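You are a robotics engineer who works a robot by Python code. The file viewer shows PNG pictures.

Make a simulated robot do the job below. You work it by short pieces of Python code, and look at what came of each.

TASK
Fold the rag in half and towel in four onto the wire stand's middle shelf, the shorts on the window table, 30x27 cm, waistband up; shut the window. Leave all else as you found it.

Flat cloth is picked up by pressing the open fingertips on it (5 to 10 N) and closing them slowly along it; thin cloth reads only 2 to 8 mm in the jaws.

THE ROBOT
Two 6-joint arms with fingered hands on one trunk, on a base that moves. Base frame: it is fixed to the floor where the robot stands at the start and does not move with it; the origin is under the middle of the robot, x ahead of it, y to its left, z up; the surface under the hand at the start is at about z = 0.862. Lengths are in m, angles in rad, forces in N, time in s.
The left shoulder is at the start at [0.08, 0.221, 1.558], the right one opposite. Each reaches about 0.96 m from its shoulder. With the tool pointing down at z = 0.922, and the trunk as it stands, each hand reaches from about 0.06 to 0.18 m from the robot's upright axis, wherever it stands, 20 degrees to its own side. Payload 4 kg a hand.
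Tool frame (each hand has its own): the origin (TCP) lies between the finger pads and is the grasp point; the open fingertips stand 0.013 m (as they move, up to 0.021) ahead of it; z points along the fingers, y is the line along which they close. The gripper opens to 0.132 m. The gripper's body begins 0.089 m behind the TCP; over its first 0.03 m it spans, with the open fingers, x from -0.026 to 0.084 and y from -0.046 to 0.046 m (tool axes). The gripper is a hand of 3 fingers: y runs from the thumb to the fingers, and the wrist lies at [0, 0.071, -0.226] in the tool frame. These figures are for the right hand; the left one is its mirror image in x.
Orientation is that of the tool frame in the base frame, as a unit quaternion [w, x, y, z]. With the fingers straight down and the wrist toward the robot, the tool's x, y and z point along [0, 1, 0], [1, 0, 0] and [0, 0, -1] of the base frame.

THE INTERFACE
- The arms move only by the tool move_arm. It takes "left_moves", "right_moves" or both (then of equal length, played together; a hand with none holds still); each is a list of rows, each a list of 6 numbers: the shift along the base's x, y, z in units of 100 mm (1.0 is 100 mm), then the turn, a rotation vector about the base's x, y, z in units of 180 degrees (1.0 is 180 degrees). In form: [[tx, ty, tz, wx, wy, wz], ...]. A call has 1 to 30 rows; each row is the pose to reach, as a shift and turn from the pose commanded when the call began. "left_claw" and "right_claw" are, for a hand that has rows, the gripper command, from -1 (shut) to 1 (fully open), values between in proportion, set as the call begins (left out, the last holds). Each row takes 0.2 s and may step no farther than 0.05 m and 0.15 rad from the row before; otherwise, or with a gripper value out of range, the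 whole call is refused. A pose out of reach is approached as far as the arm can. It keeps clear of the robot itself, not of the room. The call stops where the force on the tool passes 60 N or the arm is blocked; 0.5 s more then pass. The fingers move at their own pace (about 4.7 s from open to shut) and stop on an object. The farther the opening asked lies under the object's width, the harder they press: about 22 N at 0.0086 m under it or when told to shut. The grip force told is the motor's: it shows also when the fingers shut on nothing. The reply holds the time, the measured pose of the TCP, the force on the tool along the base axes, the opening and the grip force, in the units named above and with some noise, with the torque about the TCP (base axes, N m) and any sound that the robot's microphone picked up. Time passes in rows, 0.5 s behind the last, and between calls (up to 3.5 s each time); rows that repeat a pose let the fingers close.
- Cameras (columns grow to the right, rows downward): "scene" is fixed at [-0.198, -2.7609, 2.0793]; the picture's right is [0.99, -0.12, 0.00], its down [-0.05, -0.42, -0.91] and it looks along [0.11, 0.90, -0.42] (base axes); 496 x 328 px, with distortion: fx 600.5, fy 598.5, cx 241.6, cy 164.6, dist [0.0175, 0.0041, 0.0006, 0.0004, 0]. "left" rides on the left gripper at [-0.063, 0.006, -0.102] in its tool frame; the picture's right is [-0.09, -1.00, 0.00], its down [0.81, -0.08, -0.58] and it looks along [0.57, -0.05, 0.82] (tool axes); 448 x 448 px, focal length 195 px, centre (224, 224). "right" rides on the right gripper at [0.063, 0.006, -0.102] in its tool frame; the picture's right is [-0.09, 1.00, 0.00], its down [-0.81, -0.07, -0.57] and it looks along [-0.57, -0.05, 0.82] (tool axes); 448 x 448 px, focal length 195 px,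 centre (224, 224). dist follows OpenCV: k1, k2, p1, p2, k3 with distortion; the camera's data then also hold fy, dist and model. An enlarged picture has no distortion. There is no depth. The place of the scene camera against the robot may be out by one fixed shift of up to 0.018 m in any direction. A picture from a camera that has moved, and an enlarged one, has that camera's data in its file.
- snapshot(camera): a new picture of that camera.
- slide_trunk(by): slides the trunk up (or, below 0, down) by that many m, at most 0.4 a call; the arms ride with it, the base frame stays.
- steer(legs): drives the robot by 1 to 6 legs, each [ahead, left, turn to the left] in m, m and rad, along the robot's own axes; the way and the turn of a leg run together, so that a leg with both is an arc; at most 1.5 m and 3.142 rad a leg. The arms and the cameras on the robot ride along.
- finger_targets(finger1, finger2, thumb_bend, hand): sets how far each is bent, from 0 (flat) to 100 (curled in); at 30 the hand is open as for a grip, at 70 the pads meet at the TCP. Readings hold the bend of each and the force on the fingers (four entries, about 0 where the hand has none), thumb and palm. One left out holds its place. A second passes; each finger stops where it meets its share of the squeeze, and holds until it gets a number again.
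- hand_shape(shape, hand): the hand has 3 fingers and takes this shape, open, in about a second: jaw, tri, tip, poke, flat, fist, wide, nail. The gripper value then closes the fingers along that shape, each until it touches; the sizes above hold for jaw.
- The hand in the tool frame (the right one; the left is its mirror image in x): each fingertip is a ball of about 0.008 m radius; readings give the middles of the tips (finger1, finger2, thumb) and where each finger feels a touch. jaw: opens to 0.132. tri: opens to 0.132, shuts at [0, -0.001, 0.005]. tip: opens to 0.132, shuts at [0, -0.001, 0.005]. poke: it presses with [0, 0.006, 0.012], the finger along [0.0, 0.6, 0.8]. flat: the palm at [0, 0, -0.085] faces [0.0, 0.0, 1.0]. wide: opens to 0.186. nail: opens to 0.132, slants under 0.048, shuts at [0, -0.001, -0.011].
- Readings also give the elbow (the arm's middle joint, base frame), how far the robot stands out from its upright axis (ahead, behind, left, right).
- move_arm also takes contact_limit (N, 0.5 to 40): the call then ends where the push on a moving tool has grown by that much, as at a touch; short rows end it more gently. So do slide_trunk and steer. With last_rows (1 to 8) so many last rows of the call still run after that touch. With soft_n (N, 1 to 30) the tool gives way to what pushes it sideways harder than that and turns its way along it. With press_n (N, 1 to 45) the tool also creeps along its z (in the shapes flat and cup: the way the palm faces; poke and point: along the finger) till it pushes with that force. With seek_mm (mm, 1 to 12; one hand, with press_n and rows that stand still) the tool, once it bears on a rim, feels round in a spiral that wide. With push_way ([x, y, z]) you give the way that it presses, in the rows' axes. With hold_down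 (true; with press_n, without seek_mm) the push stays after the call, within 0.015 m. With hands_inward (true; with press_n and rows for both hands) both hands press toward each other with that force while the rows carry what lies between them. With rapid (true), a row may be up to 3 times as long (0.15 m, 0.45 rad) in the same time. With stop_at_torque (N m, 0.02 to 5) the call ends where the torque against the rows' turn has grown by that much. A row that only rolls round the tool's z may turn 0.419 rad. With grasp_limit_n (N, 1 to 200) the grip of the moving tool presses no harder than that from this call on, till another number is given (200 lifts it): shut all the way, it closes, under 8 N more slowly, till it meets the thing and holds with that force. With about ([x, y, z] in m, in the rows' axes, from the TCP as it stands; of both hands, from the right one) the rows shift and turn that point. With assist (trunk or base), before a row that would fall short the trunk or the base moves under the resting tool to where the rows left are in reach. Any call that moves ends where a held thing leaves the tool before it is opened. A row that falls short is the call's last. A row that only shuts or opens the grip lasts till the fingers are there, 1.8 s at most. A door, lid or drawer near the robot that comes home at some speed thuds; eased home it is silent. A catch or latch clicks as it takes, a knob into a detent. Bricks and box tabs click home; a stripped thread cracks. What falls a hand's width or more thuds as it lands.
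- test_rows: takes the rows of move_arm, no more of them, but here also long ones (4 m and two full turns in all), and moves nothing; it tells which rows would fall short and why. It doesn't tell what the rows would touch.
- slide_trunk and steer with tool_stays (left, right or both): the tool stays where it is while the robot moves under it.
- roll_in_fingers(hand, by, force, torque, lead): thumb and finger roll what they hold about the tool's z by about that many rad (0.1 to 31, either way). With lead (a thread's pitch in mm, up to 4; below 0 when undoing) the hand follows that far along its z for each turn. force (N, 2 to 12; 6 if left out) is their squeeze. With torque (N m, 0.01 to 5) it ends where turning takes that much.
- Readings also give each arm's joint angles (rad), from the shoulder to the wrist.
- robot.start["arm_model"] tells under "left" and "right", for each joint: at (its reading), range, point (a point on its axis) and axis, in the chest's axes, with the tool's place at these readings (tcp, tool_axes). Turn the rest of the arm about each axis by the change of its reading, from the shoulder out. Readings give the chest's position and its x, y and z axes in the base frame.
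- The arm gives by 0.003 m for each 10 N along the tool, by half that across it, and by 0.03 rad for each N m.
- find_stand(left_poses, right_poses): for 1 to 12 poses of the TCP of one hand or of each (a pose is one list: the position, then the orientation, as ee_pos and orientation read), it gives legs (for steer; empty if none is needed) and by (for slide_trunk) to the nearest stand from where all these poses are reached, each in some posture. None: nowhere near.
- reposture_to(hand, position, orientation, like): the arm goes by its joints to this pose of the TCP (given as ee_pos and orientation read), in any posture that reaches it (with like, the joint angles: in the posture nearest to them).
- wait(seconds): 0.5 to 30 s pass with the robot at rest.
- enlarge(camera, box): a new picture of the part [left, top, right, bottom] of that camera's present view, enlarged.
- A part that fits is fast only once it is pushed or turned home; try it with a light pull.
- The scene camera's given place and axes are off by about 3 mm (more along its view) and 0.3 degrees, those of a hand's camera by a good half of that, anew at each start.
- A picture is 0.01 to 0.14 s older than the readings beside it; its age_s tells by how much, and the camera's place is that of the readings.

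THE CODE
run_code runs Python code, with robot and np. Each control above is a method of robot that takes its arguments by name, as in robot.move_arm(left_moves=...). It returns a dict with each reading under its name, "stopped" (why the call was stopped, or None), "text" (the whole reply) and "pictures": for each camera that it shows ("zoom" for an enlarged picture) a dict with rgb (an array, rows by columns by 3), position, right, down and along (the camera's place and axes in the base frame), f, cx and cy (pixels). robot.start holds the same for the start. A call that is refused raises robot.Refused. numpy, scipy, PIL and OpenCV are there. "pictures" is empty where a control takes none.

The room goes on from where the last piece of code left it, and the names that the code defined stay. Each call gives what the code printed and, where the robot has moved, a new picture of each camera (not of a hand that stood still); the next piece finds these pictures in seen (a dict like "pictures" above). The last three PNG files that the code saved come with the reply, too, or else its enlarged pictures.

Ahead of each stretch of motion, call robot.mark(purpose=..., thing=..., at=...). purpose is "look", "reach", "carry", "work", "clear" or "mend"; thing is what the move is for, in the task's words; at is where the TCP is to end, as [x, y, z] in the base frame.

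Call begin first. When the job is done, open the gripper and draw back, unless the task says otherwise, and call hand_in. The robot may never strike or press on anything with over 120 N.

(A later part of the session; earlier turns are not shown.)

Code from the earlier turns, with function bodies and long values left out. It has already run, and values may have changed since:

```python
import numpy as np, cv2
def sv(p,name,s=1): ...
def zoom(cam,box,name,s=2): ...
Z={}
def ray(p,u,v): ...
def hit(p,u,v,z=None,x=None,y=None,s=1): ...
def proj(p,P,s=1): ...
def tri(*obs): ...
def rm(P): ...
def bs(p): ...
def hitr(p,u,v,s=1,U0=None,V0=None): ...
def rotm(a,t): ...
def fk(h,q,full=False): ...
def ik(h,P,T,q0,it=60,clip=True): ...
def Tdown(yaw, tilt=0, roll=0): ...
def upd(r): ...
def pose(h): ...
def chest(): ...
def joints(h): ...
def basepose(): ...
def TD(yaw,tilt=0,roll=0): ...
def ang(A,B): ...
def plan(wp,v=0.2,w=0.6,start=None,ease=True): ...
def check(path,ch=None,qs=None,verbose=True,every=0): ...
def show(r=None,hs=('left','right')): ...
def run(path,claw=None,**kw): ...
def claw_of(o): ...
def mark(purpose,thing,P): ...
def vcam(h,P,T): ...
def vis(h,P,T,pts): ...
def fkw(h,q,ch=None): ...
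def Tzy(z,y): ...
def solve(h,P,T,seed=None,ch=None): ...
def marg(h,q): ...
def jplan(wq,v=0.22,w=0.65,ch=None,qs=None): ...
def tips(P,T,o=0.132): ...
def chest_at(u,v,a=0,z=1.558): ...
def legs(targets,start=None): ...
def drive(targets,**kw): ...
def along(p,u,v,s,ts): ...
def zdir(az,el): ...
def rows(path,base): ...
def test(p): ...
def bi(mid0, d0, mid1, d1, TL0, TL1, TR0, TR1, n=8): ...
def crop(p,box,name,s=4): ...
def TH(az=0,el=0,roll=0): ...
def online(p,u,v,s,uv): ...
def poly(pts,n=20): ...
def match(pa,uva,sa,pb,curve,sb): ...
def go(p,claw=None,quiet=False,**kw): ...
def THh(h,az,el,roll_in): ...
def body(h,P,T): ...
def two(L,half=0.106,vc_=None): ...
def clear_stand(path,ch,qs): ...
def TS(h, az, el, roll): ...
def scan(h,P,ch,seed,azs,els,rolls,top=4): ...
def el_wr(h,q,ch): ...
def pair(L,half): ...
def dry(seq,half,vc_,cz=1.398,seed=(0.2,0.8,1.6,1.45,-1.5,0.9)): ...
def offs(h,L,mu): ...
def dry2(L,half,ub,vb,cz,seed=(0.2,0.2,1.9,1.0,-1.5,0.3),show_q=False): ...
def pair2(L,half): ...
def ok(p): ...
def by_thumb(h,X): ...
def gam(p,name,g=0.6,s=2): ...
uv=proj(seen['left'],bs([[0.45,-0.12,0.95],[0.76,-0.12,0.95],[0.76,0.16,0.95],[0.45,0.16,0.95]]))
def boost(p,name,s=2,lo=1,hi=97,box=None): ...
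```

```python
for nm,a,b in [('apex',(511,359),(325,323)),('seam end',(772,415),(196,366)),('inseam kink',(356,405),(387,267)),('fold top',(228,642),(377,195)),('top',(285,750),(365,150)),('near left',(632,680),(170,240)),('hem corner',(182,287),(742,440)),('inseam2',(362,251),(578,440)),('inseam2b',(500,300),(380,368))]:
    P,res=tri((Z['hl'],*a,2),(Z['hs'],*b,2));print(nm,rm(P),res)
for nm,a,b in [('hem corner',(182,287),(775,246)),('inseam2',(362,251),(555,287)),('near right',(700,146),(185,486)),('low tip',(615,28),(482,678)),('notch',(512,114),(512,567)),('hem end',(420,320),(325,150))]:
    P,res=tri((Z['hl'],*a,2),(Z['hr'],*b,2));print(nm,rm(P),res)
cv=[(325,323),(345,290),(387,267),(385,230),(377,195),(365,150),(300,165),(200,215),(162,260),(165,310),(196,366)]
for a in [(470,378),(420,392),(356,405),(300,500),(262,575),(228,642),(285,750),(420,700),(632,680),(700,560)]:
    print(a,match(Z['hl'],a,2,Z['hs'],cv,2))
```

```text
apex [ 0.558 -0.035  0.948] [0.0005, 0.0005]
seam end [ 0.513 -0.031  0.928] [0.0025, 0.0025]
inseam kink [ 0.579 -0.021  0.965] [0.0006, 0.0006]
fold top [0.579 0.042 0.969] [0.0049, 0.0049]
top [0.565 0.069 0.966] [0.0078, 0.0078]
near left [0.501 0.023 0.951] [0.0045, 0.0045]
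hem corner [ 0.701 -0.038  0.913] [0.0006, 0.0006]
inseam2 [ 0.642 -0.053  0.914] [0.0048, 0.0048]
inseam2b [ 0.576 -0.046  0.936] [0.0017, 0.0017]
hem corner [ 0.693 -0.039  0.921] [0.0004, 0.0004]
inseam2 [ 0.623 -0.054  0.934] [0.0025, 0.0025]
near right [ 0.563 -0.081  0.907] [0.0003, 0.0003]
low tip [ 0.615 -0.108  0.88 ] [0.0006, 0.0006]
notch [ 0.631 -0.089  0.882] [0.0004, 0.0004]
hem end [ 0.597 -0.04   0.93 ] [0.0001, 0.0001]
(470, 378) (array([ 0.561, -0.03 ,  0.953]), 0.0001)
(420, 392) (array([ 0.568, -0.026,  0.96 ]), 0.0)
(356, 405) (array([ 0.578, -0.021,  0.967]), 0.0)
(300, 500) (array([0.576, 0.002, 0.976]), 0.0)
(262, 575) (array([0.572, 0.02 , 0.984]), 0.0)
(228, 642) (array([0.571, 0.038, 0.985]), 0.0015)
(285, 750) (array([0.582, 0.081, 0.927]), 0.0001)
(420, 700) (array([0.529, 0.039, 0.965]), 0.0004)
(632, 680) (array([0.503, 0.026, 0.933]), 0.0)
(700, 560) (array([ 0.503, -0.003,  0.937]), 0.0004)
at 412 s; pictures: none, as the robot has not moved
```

```python
TX=Tzy([0.40,0.385,-0.83],[0.05,-0.9,-0.42]);PX=np.array([0.548,-0.034,0.943])
pre=PX-0.06*TX[:,2]
q,e=solve('right',pre,TX,np.array([0.2,0.3,1.4,1.1,-1.4,1.2]));print(q,e,marg('right',q).min())
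p=plan({'right':[(pre,TX)]},0.2,0.7);check(p);o_=ok(p);print(o_)
print(np.array([P for P,T in p['right'][::3]]))
if o_ is True:
    mark('reach','shorts',PX)
    r=go(p,{'right':claw_of(0.04)},quiet=True)
    Z['hr2']=zoom('right',[100,60,350,310],'b.png',2);boost(Z['hr2'],'b.png',box=(100,50,400,300))
    Z['hl2']=zoom('left',[298,58,448,218],'a.png',2);boost(Z['hl2'],'a.png',box=(60,80,400,380))
```

```text
[-0.212  0.255  1.298  1.14  -1.085  1.343] 8.701442074616178e-05 0.9216598374005596
right 16 rows worst 0.0000 margin 0.19 jump 0.12 q [-0.212  0.256  1.297  1.14  -1.086  1.343] elbow [ 0.103 -0.281  1.195] wrist [ 0.437 -0.209  1.152]
True
[[ 0.459 -0.186  1.204]
 [ 0.472 -0.16   1.161]
 [ 0.486 -0.133  1.117]
 [ 0.5   -0.105  1.072]
 [ 0.513 -0.078  1.027]
 [ 0.524 -0.057  0.993]]
t 415.6 stopped None base [-0.104 -0.093  0.001] chest z 1.5475
right [ 0.525 -0.058  0.992] z [ 0.397  0.382 -0.835] y [ 0.036 -0.915 -0.402] F [ 0.725 -0.44   0.3  ] open 0.0398 grip 0.0 ff [0.0, 0.0, 0.0, 0.0, 0.0, 0.1] q [-0.215  0.241  1.325  1.129 -1.087  1.361]
at 416 s; pictures: scene, right, b.png, a.png
```

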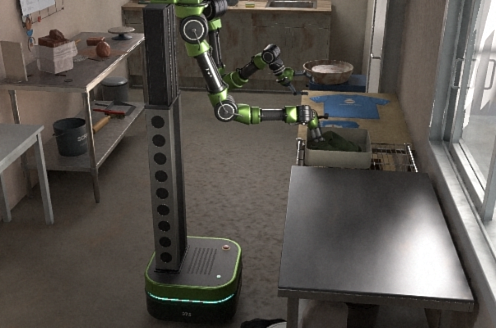

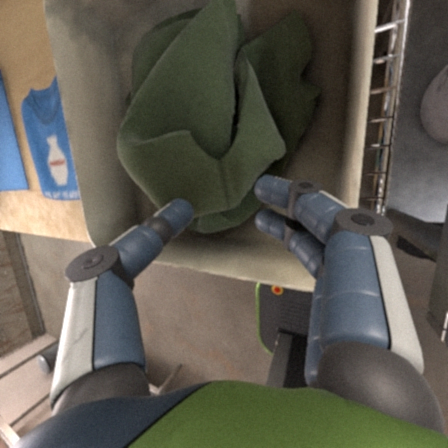

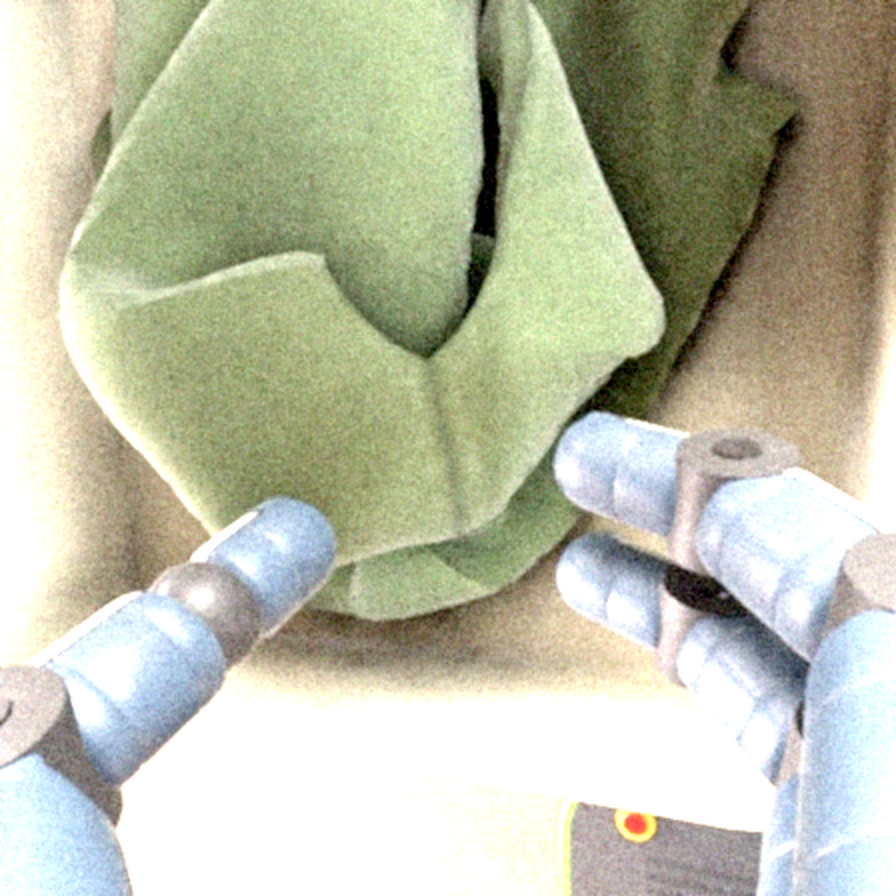

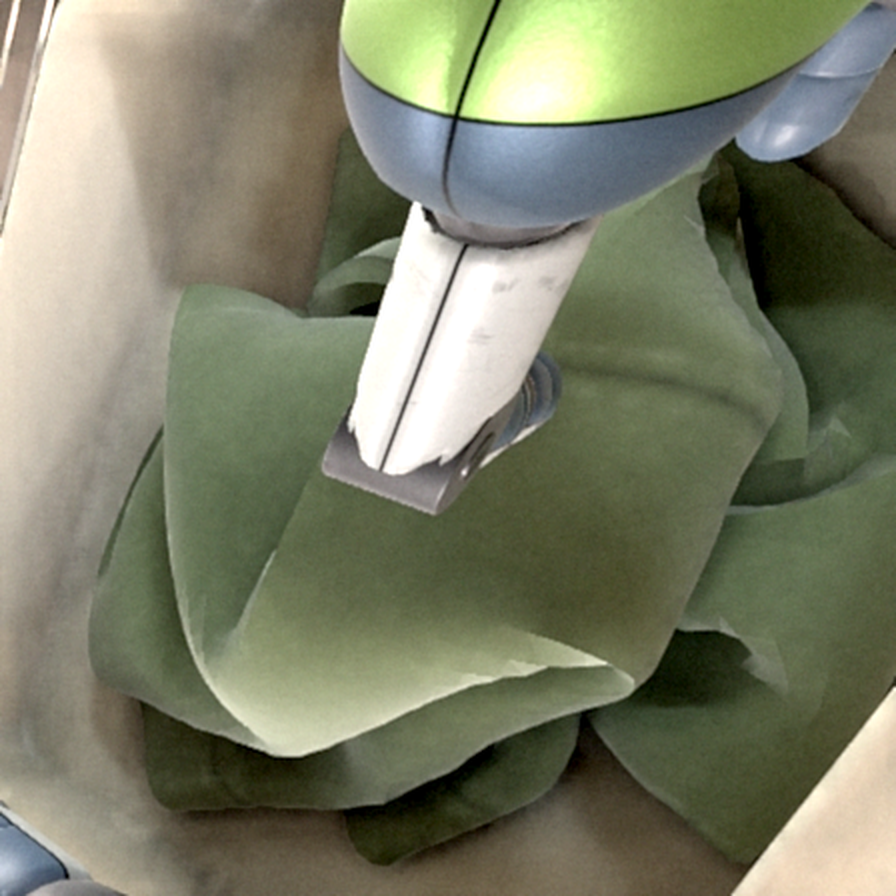

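```python
pts={}
for nm,a,b in [('apex',(511,359),(427,357)),('seam end',(772,415),(463,533)),('kink',(356,405),(323,256)),('near right',(700,146),(660,335)),('ins',(500,300),(480,290)),('fold top',(228,642),(125,303))]:
    P,res=tri((Z['hl'],*a,2),(Z['hr2'],*b,2));pts[nm]=rm(P);print(nm,rm(P),res)
print('seam',[match(Z['hl'],a,2,Z['hr2'],[(427,357),(443,430),(455,480),(463,533)],2) for a in [(580,365),(650,375),(720,392)]])
A_=np.array([pts[k] for k in ('apex','seam end','kink','ins','near right')]);c_=A_.mean(0);n_=np.linalg.svd(A_-c_)[2][2];print(n_,(A_-c_)@n_)
```

```text
apex [ 0.56  -0.034  0.945] [0.0015, 0.0015]
seam end [ 0.515 -0.03   0.919] [0.0018, 0.0018]
kink [ 0.581 -0.02   0.965] [0.0012, 0.0012]
near right [ 0.565 -0.08   0.905] [0.0007, 0.0007]
ins [ 0.575 -0.045  0.937] [0.0017, 0.0017]
fold top [0.582 0.042 0.968] [0.0036, 0.0036]
seam [(array([ 0.543, -0.036,  0.945]), 0.0), (array([ 0.531, -0.036,  0.94 ]), 0.0), (array([ 0.519, -0.035,  0.933]), 0.0001)]
[-0.387 -0.606  0.695] [ 0.002 -0.001 -0.    -0.002  0.   ]
at 416 s; pictures: none, as the robot has not moved
```

```python
TX=Tzy([0.39,0.46,-0.80],[0.02,-0.86,-0.5]);PX=np.array([0.547,-0.0345,0.943])-0.001*TX[:,2]
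mark('reach','shorts',PX)
p=plan({'right':[(PX,TX)]},0.07,0.5)
r=go(p,quiet=True)
Z['hr3']=zoom('right',[130,110,320,300],'a.png',2);boost(Z['hr3'],'a.png',box=(100,50,400,300))
r=run({'right':[(PX,TX)]*9},{'right':-1});show(hs=['right'])
Z['hr4']=zoom('right',[130,110,320,300],'b.png',2);boost(Z['hr4'],'b.png',box=(100,50,400,300))
Z['hs']=zoom('scene',[305,120,375,166],'c.png',2);boost(Z['hs'],'c.png',box=(130,70,330,180))
```

```text
t 417.4 stopped None base [-0.104 -0.093  0.001] chest z 1.5475
right [ 0.547 -0.035  0.944] z [ 0.39   0.462 -0.797] y [ 0.021 -0.869 -0.494] F [ 0.821 -0.829  0.7  ] open 0.0398 grip 0.0 ff [0.0, 0.1, 0.0, 0.0, 0.1, 0.0] q [-0.222  0.367  0.955  1.375 -1.002  1.082]
t 420.5 stopped None base [-0.104 -0.093  0.001] chest z 1.5475
right [ 0.546 -0.035  0.944] z [ 0.394  0.458 -0.797] y [ 0.014 -0.87  -0.493] F [ 0.555 -0.585  0.5  ] open 0.0 grip 21.6 ff [0.1, 0.0, 0.1, 0.0, 0.0, 0.0] q [-0.225  0.36   0.965  1.374 -0.993  1.091]
at 421 s; pictures: scene, right, a.png, b.png, c.png
```

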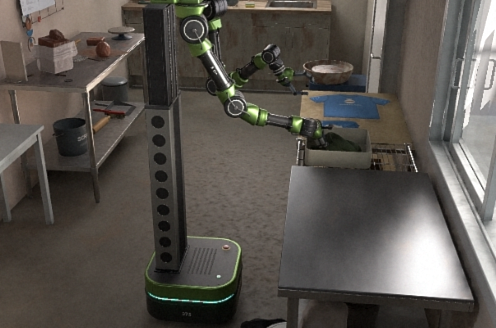

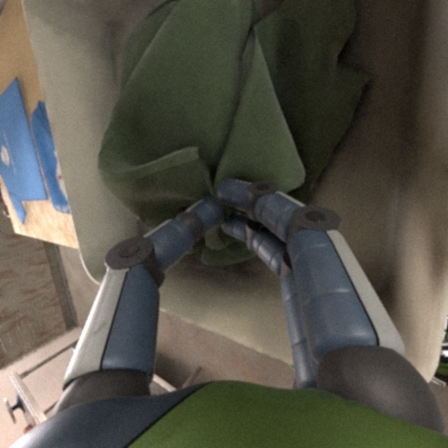

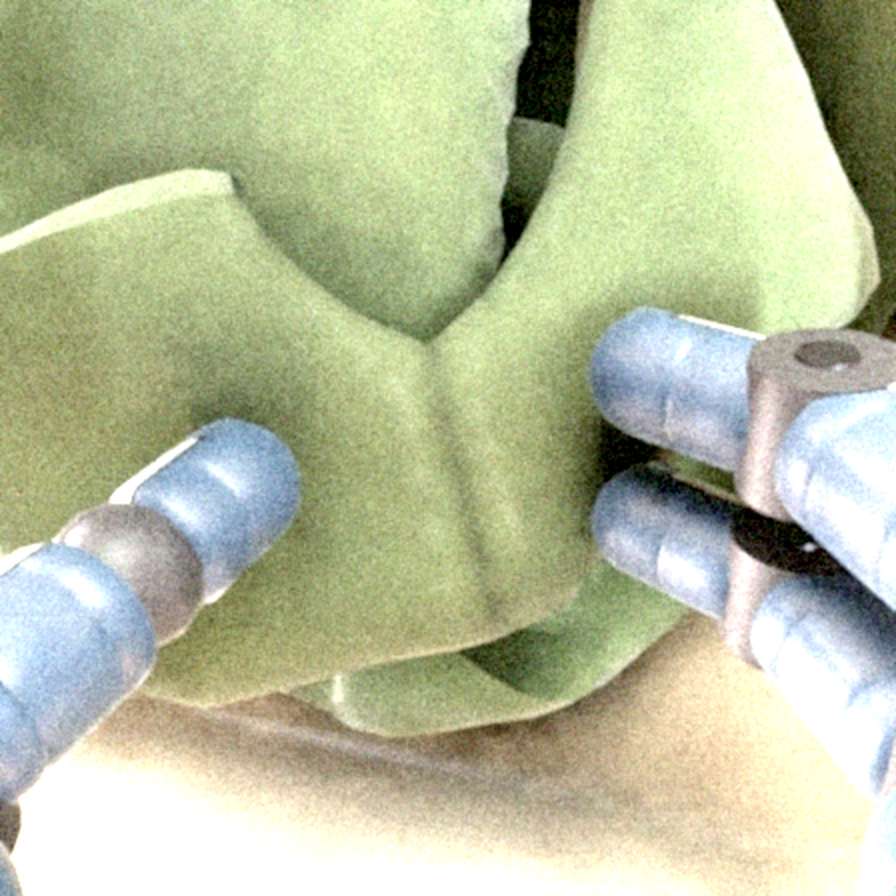

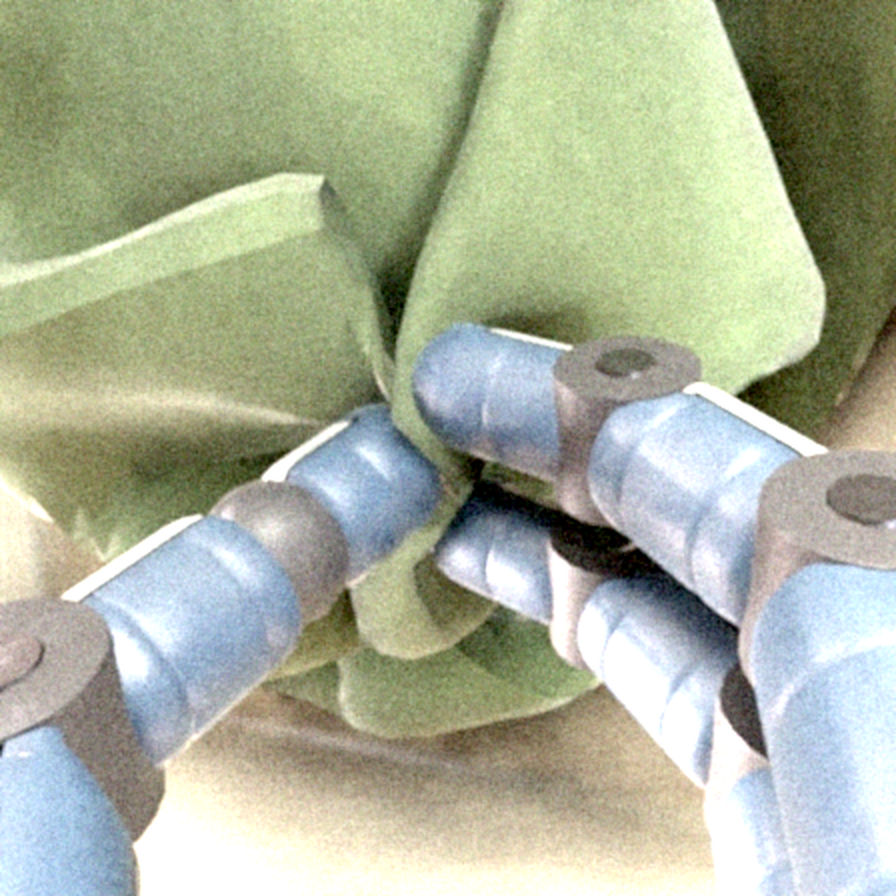

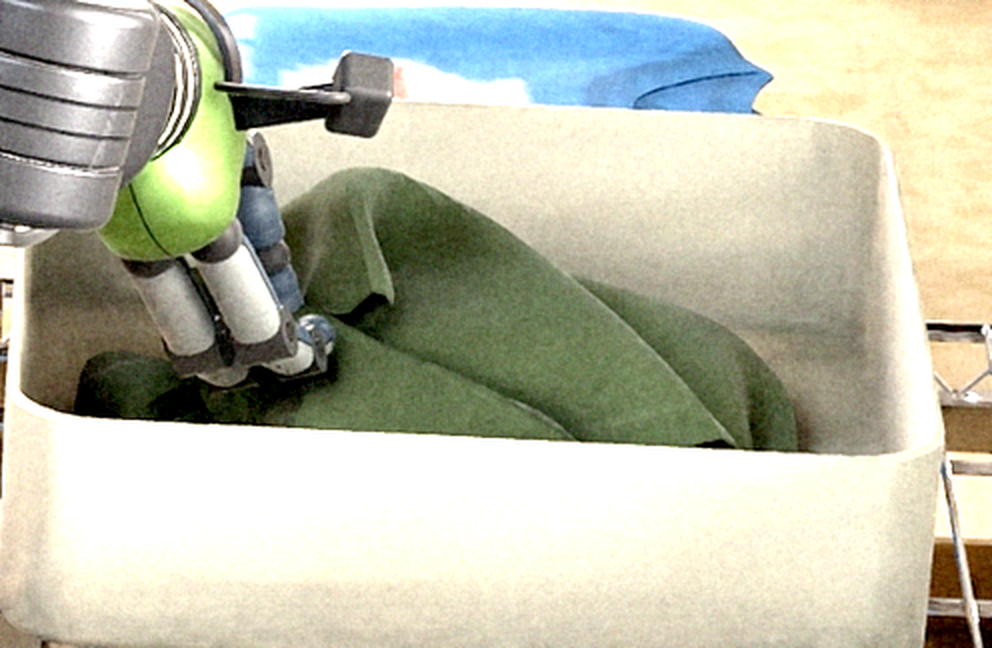

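```python
wp={'right':[([0.552,-0.028,1.02],TX),([0.57,-0.015,1.20],TS('right',40,-32,108)),([0.58,-0.015,1.41],TS('right',36,-12,95))],
    'left':[([0.44,0.07,1.20],TS('left',10,-20,0)),([0.41,0.15,1.17],TS('left',28,-13,0)),([0.40,0.19,1.14],TS('left',40,-8,0))]}
p=plan(wp,0.16,0.6);check(p);o_=ok(p);print(o_)
if o_ is True:
    mark('carry','shorts',[0.58,-0.015,1.41])
    r=go(p,quiet=True)
    Z['s']=zoom('scene',[255,25,405,175],'c.png',2);gam(Z['s'],'c.png')
    Z['l']=zoom('left',[0,0,448,448],'a.png',2);gam(Z['l'],'a.png')
```

```text
right 16 rows worst 0.0002 margin 0.68 jump 0.11 q [-0.224  0.49   1.869  1.155 -1.326  1.067] elbow [ 0.181 -0.263  1.235] wrist [ 0.442 -0.203  1.451]
left 16 rows worst 0.0001 margin 0.21 jump 0.15 q [ 0.641 -0.131  2.017  0.712 -1.657 -1.191] elbow [-0.033  0.126  1.171] wrist [0.236 0.327 1.241]
True
t 425.0 stopped None base [-0.104 -0.093  0.001] chest z 1.5474
right [ 0.58  -0.015  1.41 ] z [ 0.791  0.575 -0.21 ] y [ 0.571 -0.816 -0.085] F [ 3.08   0.033 -1.6  ] open 0.0 grip 22.0 ff [0.0, 0.1, 0.0, 0.0, 0.0, 0.0] q [-0.225  0.485  1.888  1.15  -1.332  1.08 ]
left [0.399 0.19  1.14 ] z [ 0.757 -0.639 -0.139] y [ 0.109 -0.087  0.99 ] F [-0.127 -1.164  0.6  ] open 0.0508 grip 0.0 ff [0.1, 0.0, 0.1, 0.1, 0.1, 0.0] q [ 0.651 -0.14   2.03   0.717 -1.667 -1.197]
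at 427 s; pictures: scene, right, left, c.png, a.png
```

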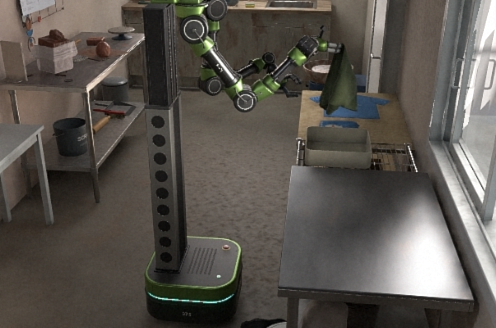

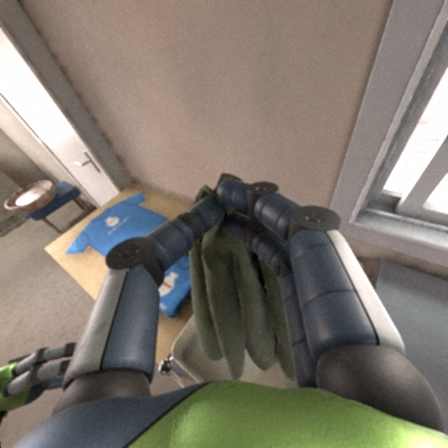

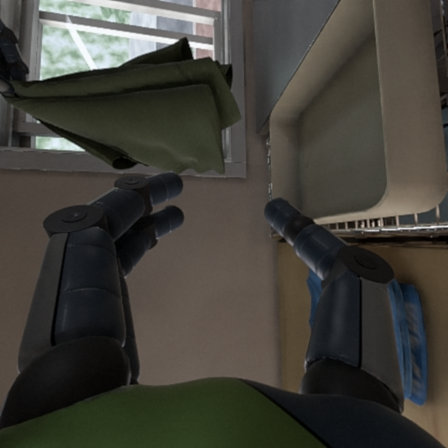

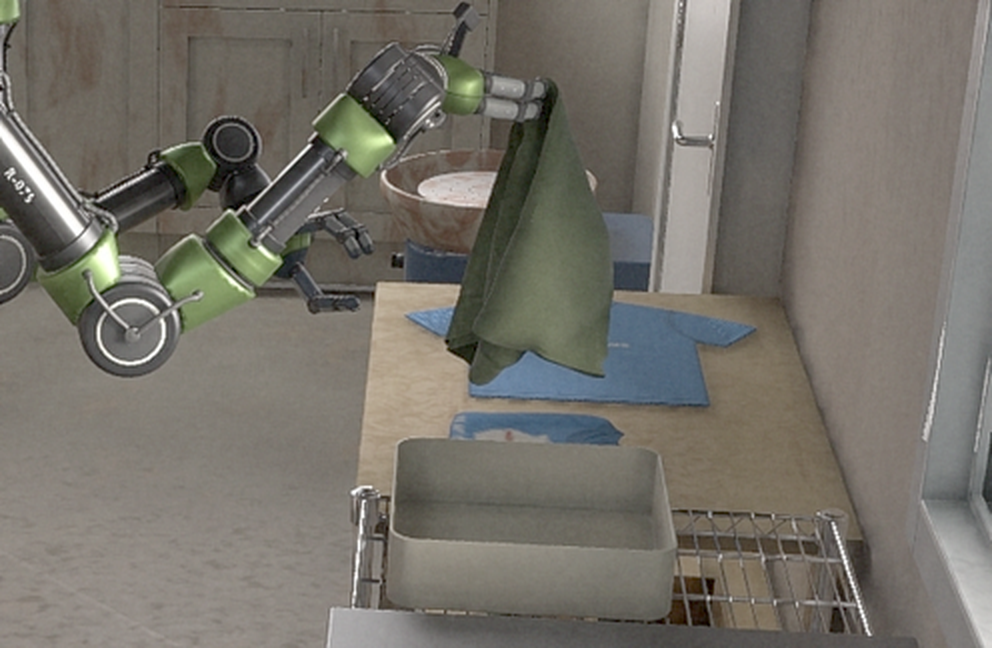

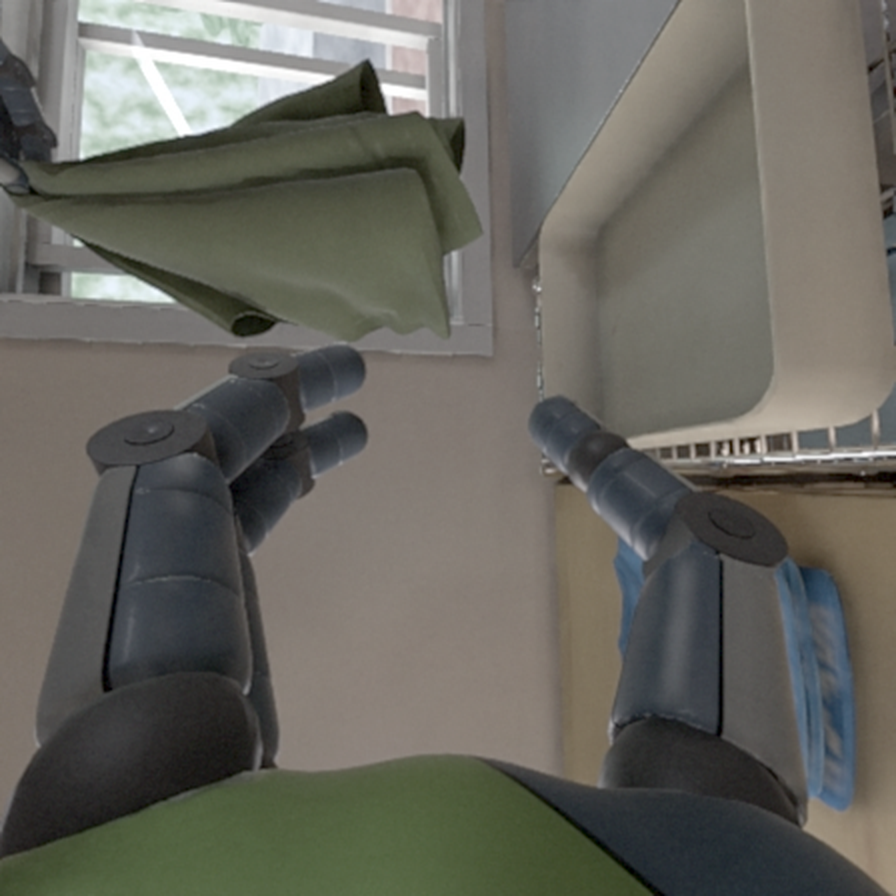

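```python
mark('carry','shorts',[0.53,-0.49,1.41])
r=drive([(-0.15,-0.57,0)]);show()
```

```text
t 430.9 stopped None base [-0.151 -0.567 -0.003] chest z 1.5474
left [ 0.353 -0.287  1.14 ] z [ 0.755 -0.641 -0.14 ] y [ 0.107 -0.09   0.99 ] F [-0.561 -0.652  0.3  ] open 0.0508 grip 0.1 ff [0.0, 0.1, 0.0, 0.1, 0.1, 0.0] q [ 0.651 -0.14   2.032  0.717 -1.669 -1.197]
right [ 0.534 -0.493  1.41 ] z [ 0.792  0.574 -0.21 ] y [ 0.57  -0.817 -0.086] F [ 3.18   0.469 -1.3  ] open 0.0 grip 21.8 ff [0.1, 0.1, 0.0, 0.1, 0.0, 0.1] q [-0.225  0.483  1.89   1.15  -1.333  1.08 ]
at 431 s; pictures: scene, right, left
```

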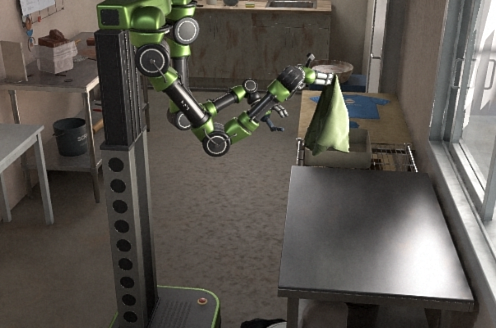

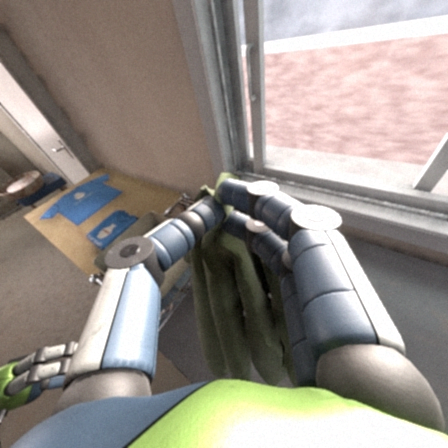

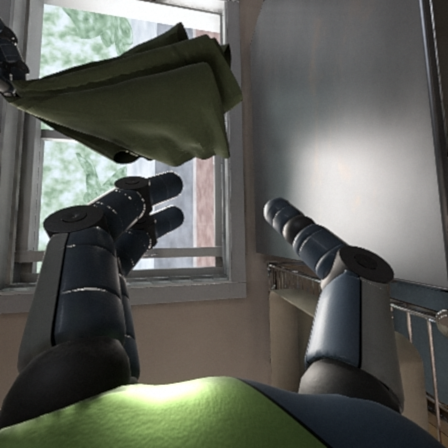

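```python
def boxof(cam,pts,m=10):
    uv=proj(seen[cam],bs(pts));W_,H_=(496,328) if cam=='scene' else (448,448)
    return [int(max(0,uv[:,0].min()-m)),int(max(0,uv[:,1].min()-m)),int(min(W_,uv[:,0].max()+m)),int(min(H_,uv[:,1].max()+m))]
P=pose('right')[0];bb=[P+[a,b,c] for a in (-0.12,0.12) for b in (-0.12,0.12) for c in (-0.38,-0.1)]
print(boxof('scene',bb),boxof('left',bb))
Z['s']=zoom('scene',boxof('scene',bb,2),'c.png',2);gam(Z['s'],'c.png',0.5)
Z['l']=zoom('left',[100,10,270,180],'a.png',2);gam(Z['l'],'a.png',0.5)
Z['r']=zoom('right',[140,200,330,390],'b.png',2);gam(Z['r'],'b.png',0.5)
```

```text
[283, 81, 371, 192] [0, 0, 325, 203]
at 438 s; pictures: c.png, a.png, b.png
```

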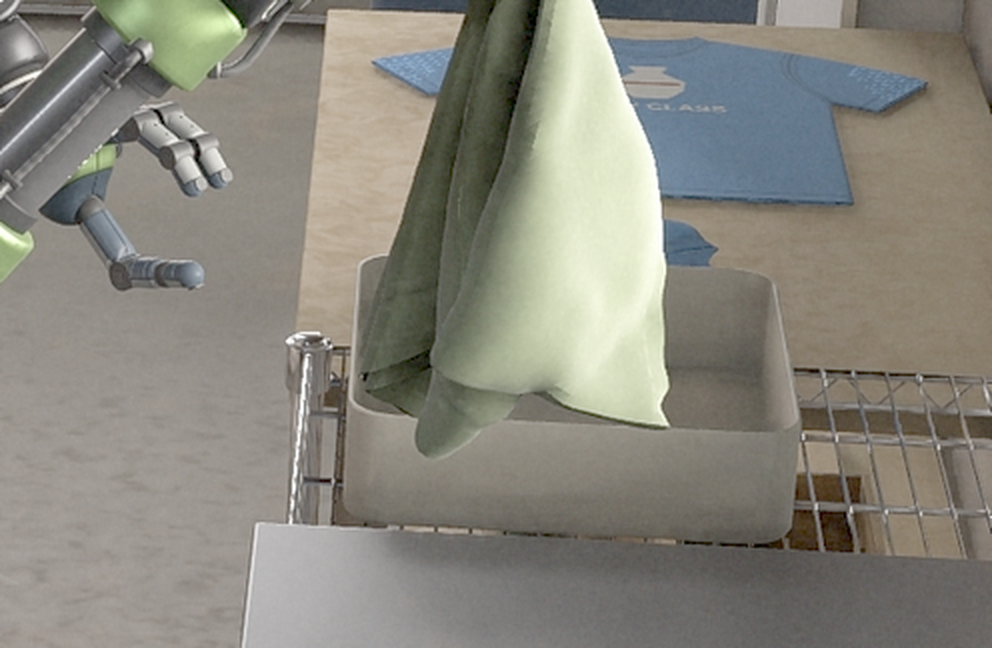

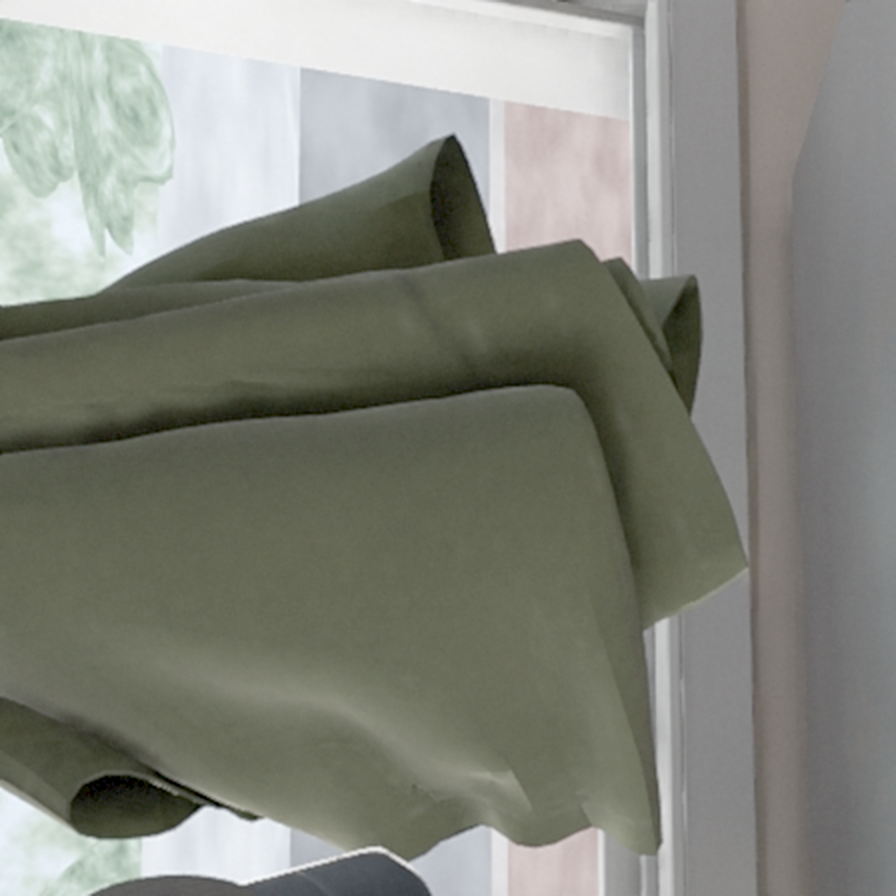

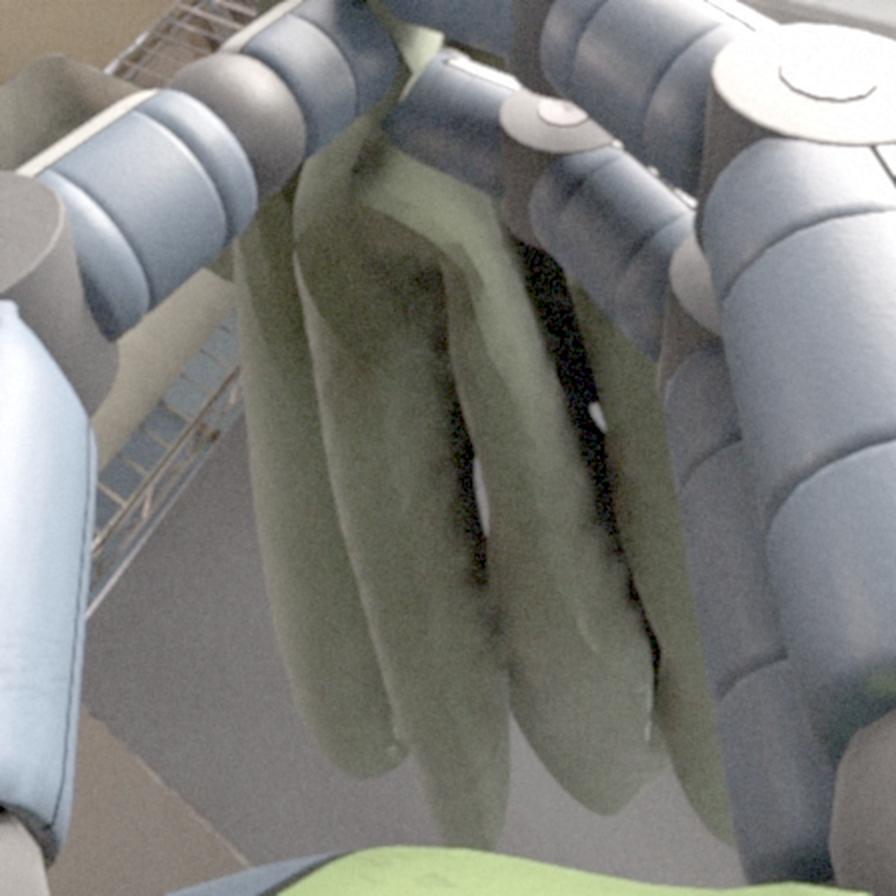

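```python
def avg(cam,box,n=6):
    L=[robot.enlarge(camera=cam,box=box)['pictures']['zoom'] for _ in range(n)]
    z=dict(L[-1]);z['rgb']=np.mean([l['rgb'].astype(float) for l in L],0);return z
import cv2
def clahe(p,name,s=2,clip=3.0,g=0.7):
    a=(np.clip(p['rgb']/255.,0,1)**g*255).astype(np.uint8);lab=cv2.cvtColor(a,cv2.COLOR_RGB2LAB)
    lab[...,0]=cv2.createCLAHE(clip,(4,4)).apply(lab[...,0]);sv(cv2.cvtColor(lab,cv2.COLOR_LAB2RGB),name,s)
Z['l2']=avg('left',[10,0,260,170]);clahe(Z['l2'],'a.png')
Z['r2']=avg('right',[170,220,330,390]);clahe(Z['r2'],'b.png')
Z['s2']=avg('scene',[295,95,360,160]);clahe(Z['s2'],'c.png')
```

```text
at 439 s; pictures: a.png, b.png, c.png
```

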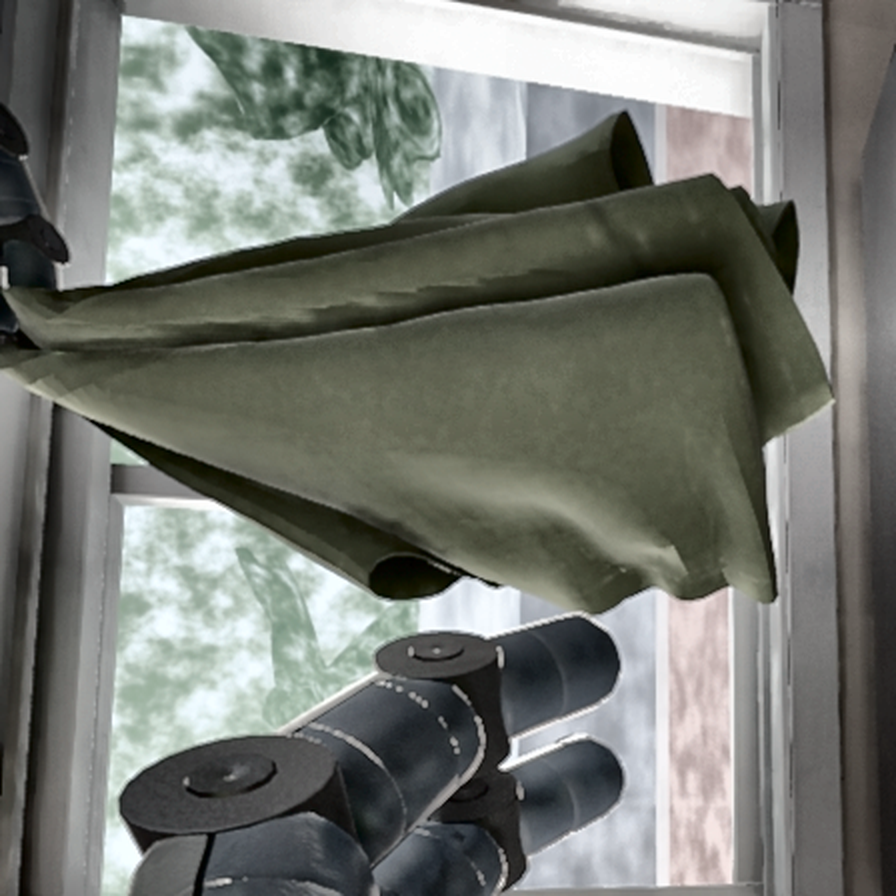

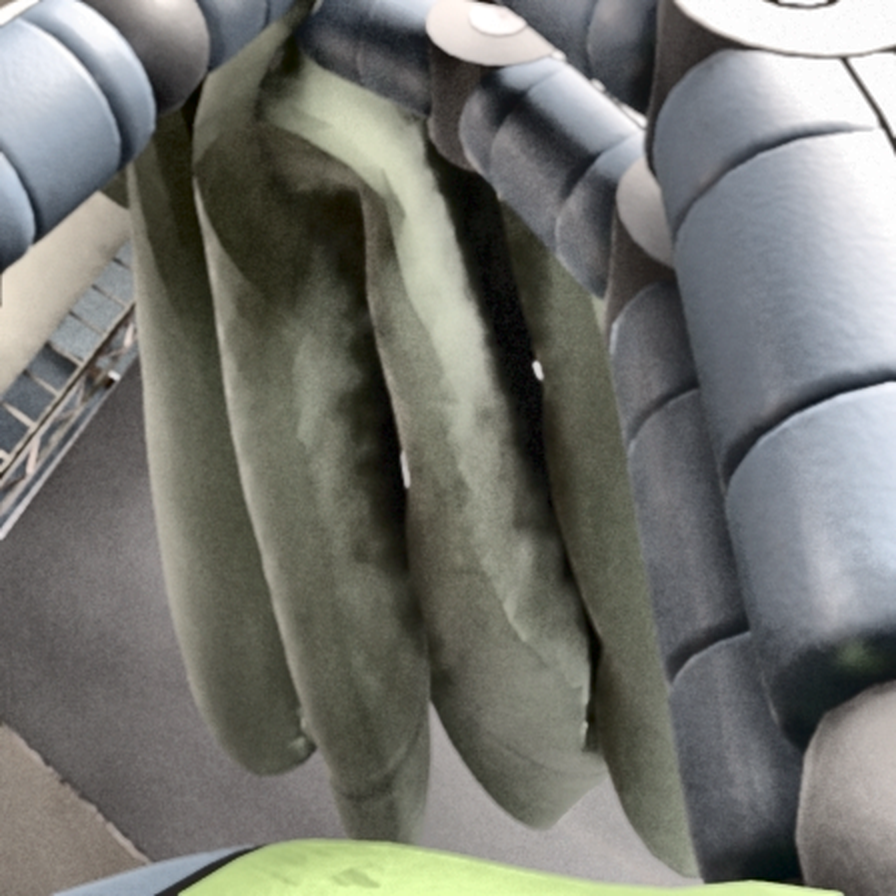

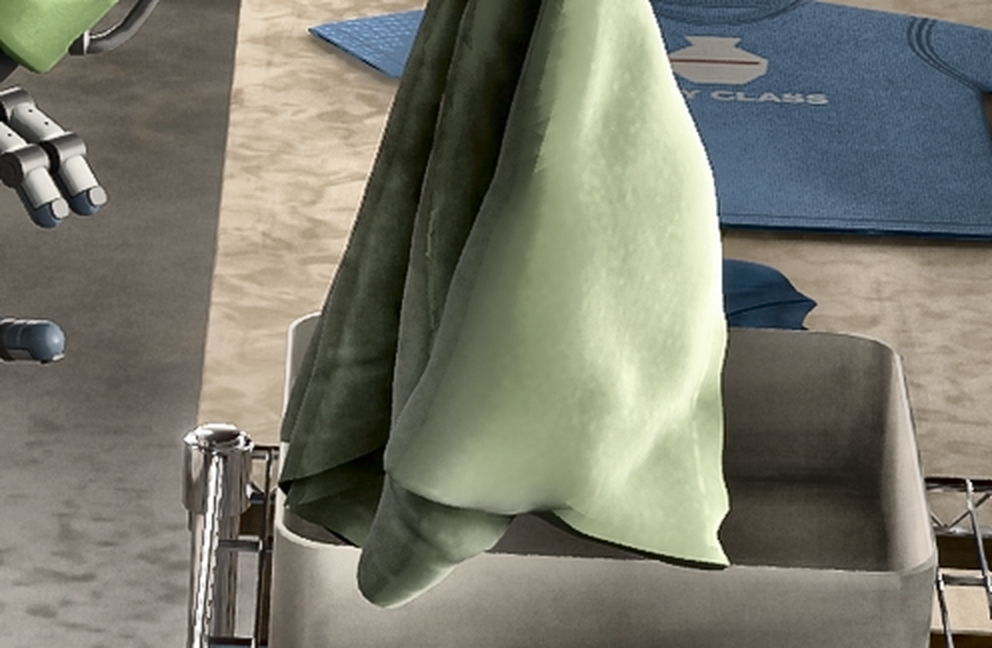

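```python
X0=pose('right')[0];print(rm(Z['l2']['position']))
for nm,uv in [('A',(833,402)),('crest2',(715,176)),('A side',(765,447)),('crest1',(712,275)),('hemL',(776,600))]:
    a=along(Z['l2'],*uv,2,np.arange(0.26,0.50,0.04));print(nm,[(tuple(np.round(x,3).tolist()),round(float(np.linalg.norm(x-X0)),3)) for x in a])
for nm,a,b in [('crest2',(715,176),(283,483)),('crest3',(795,202),(385,605)),('crest4',(625,112),(387,470))]:
    P,res=tri((Z['l2'],*a,2),(Z['s2'],*b,2));print(nm,rm(P),res,np.linalg.norm(rm(P)-X0))
for nm,a,b in [('crest1',(712,275),(270,775)),('crest3',(795,202),(540,828))]:
    P,res=tri((Z['l2'],*a,2),(Z['r2'],*b,2));print(nm,rm(P),res,np.linalg.norm(rm(P)-X0))
print('A vs scene edge',match(Z['l2'],(833,402),2,Z['s2'],[(285,500),(360,545),(450,590)],2),match(Z['l2'],(790,320),2,Z['s2'],[(285,500),(360,545),(450,590)],2))
```

```text
[ 0.235 -0.269  1.161]
A [((0.441, -0.416, 1.102), 0.331), ((0.473, -0.439, 1.092), 0.328), ((0.505, -0.462, 1.083), 0.33), ((0.536, -0.484, 1.074), 0.336), ((0.568, -0.507, 1.065), 0.347), ((0.6, -0.53, 1.056), 0.362)]
crest2 [((0.412, -0.458, 1.142), 0.297), ((0.44, -0.488, 1.139), 0.287), ((0.467, -0.517, 1.136), 0.283), ((0.494, -0.546, 1.133), 0.285), ((0.521, -0.575, 1.13), 0.292), ((0.549, -0.604, 1.127), 0.304)]
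A side [((0.453, -0.406, 1.122), 0.312), ((0.486, -0.428, 1.116), 0.305), ((0.519, -0.449, 1.11), 0.304), ((0.553, -0.47, 1.104), 0.308), ((0.586, -0.491, 1.098), 0.316), ((0.62, -0.512, 1.092), 0.33)]
crest1 [((0.428, -0.443, 1.141), 0.293), ((0.457, -0.47, 1.139), 0.283), ((0.487, -0.496, 1.136), 0.279), ((0.517, -0.523, 1.133), 0.28), ((0.546, -0.55, 1.13), 0.286), ((0.576, -0.576, 1.127), 0.298)]
hemL [((0.474, -0.363, 1.115), 0.328), ((0.51, -0.377, 1.108), 0.325), ((0.547, -0.391, 1.101), 0.326), ((0.584, -0.406, 1.094), 0.332), ((0.62, -0.42, 1.087), 0.342), ((0.657, -0.434, 1.08), 0.357)]
crest2 [ 0.455 -0.504  1.138] [0.0008, 0.0008] 0.2834788351817505
crest3 [ 0.497 -0.541  1.102] [0.0023, 0.0023] 0.31428233563798796
crest4 [ 0.495 -0.567  1.171] [0.0022, 0.0022] 0.253481904689874
crest1 [ 0.459 -0.469  1.139] [0.0015, 0.0015] 0.28252956048810235
crest3 [ 0.492 -0.536  1.101] [0.001, 0.001] 0.3149290397757814
A vs scene edge (array([ 0.456, -0.427,  1.098]), 0.0007) (array([ 0.497, -0.49 ,  1.103]), 0.0)
at 439 s; pictures: none, as the robot has not moved
```

```python
X1=np.array([0.545,-0.485,1.56]);Rz=rotm([0,0,1],np.radians(18));TR=Rz@pose('right')[1]
A1=X1+Rz@(np.array([0.525,-0.476,1.078])-X0);print(A1)
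TA=TS('left',-2,33,90);GA=A1+[-0.002,0,0.022];pre=GA-0.085*TA[:,2]
wp={'right':[((X0+X1)/2+[0,0,0.03],rotm([0,0,1],np.radians(9))@pose('right')[1]),(X1,TR)],'left':[([0.40,-0.36,1.15],TS('left',18,12,45)),(pre,TA)]}
p=plan(wp,0.15,0.65);res=check(p);o_=ok(p);print(o_)
print(solve('left',GA,TA,res['left']['q']))
if o_ is True:
    mark('reach','shorts',GA)
    r=go(p,{'left':claw_of(0.04)},quiet=True)
```

```text
[ 0.531 -0.471  1.228]
right 15 rows worst 0.0002 margin 0.39 jump 0.04 q [-0.147  0.903  1.615  1.449 -1.613  1.152] elbow [ 0.244 -0.739  1.346] wrist [ 0.471 -0.706  1.601]
left 15 rows worst 0.0001 margin 0.36 jump 0.21 q [-0.193 -0.071  1.486  2.408 -0.798 -1.15 ] elbow [-0.059 -0.346  1.171] wrist [ 0.267 -0.41   1.081]
True
(array([-0.153,  0.093,  1.439,  2.29 , -0.744, -0.991]), np.float64(0.00012167674799712068))
t 442.3 stopped None base [-0.151 -0.567 -0.002] chest z 1.5474
right [ 0.546 -0.484  1.56 ] z [ 0.578  0.789 -0.208] y [ 0.793 -0.603 -0.085] F [ 2.135  0.111 -1.3  ] open 0.0 grip 22.0 ff [0.0, 0.0, 0.0, 0.0, 0.1, 0.1] q [-0.148  0.895  1.644  1.445 -1.613  1.168]
left [ 0.458 -0.473  1.203] z [0.837 0.032 0.546] y [-0.037  0.999 -0.   ] F [-0.111  2.135  0.9  ] open 0.0414 grip 0.1 ff [0.0, 0.0, 0.0, 0.1, 0.1, 0.0] q [-0.195 -0.084  1.503  2.41  -0.796 -1.155]
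at 442 s; pictures: scene, right, left
```

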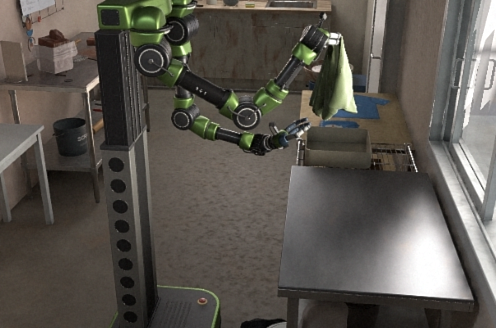

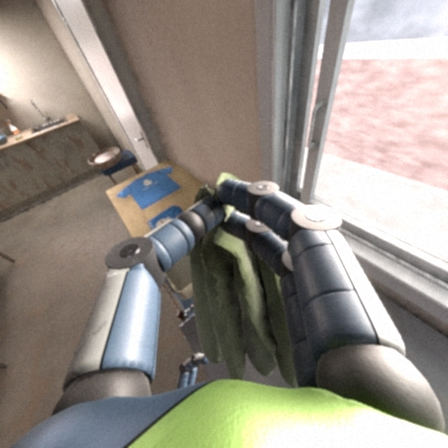

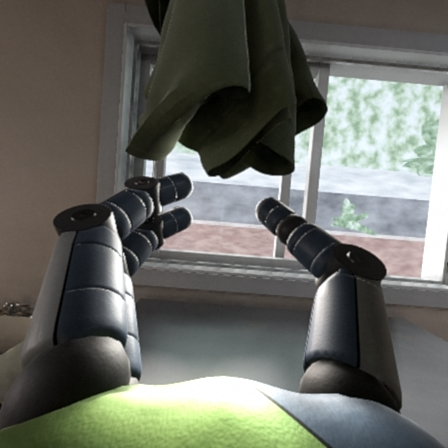

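```python
Z['l3']=avg('left',[100,20,350,270],4);clahe(Z['l3'],'a.png')
Z['s3']=avg('scene',[290,55,370,135],4);clahe(Z['s3'],'c.png')
Z['r3']=avg('right',[170,220,330,390],4);clahe(Z['r3'],'b.png')
```

```text
at 442 s; pictures: a.png, c.png, b.png
```

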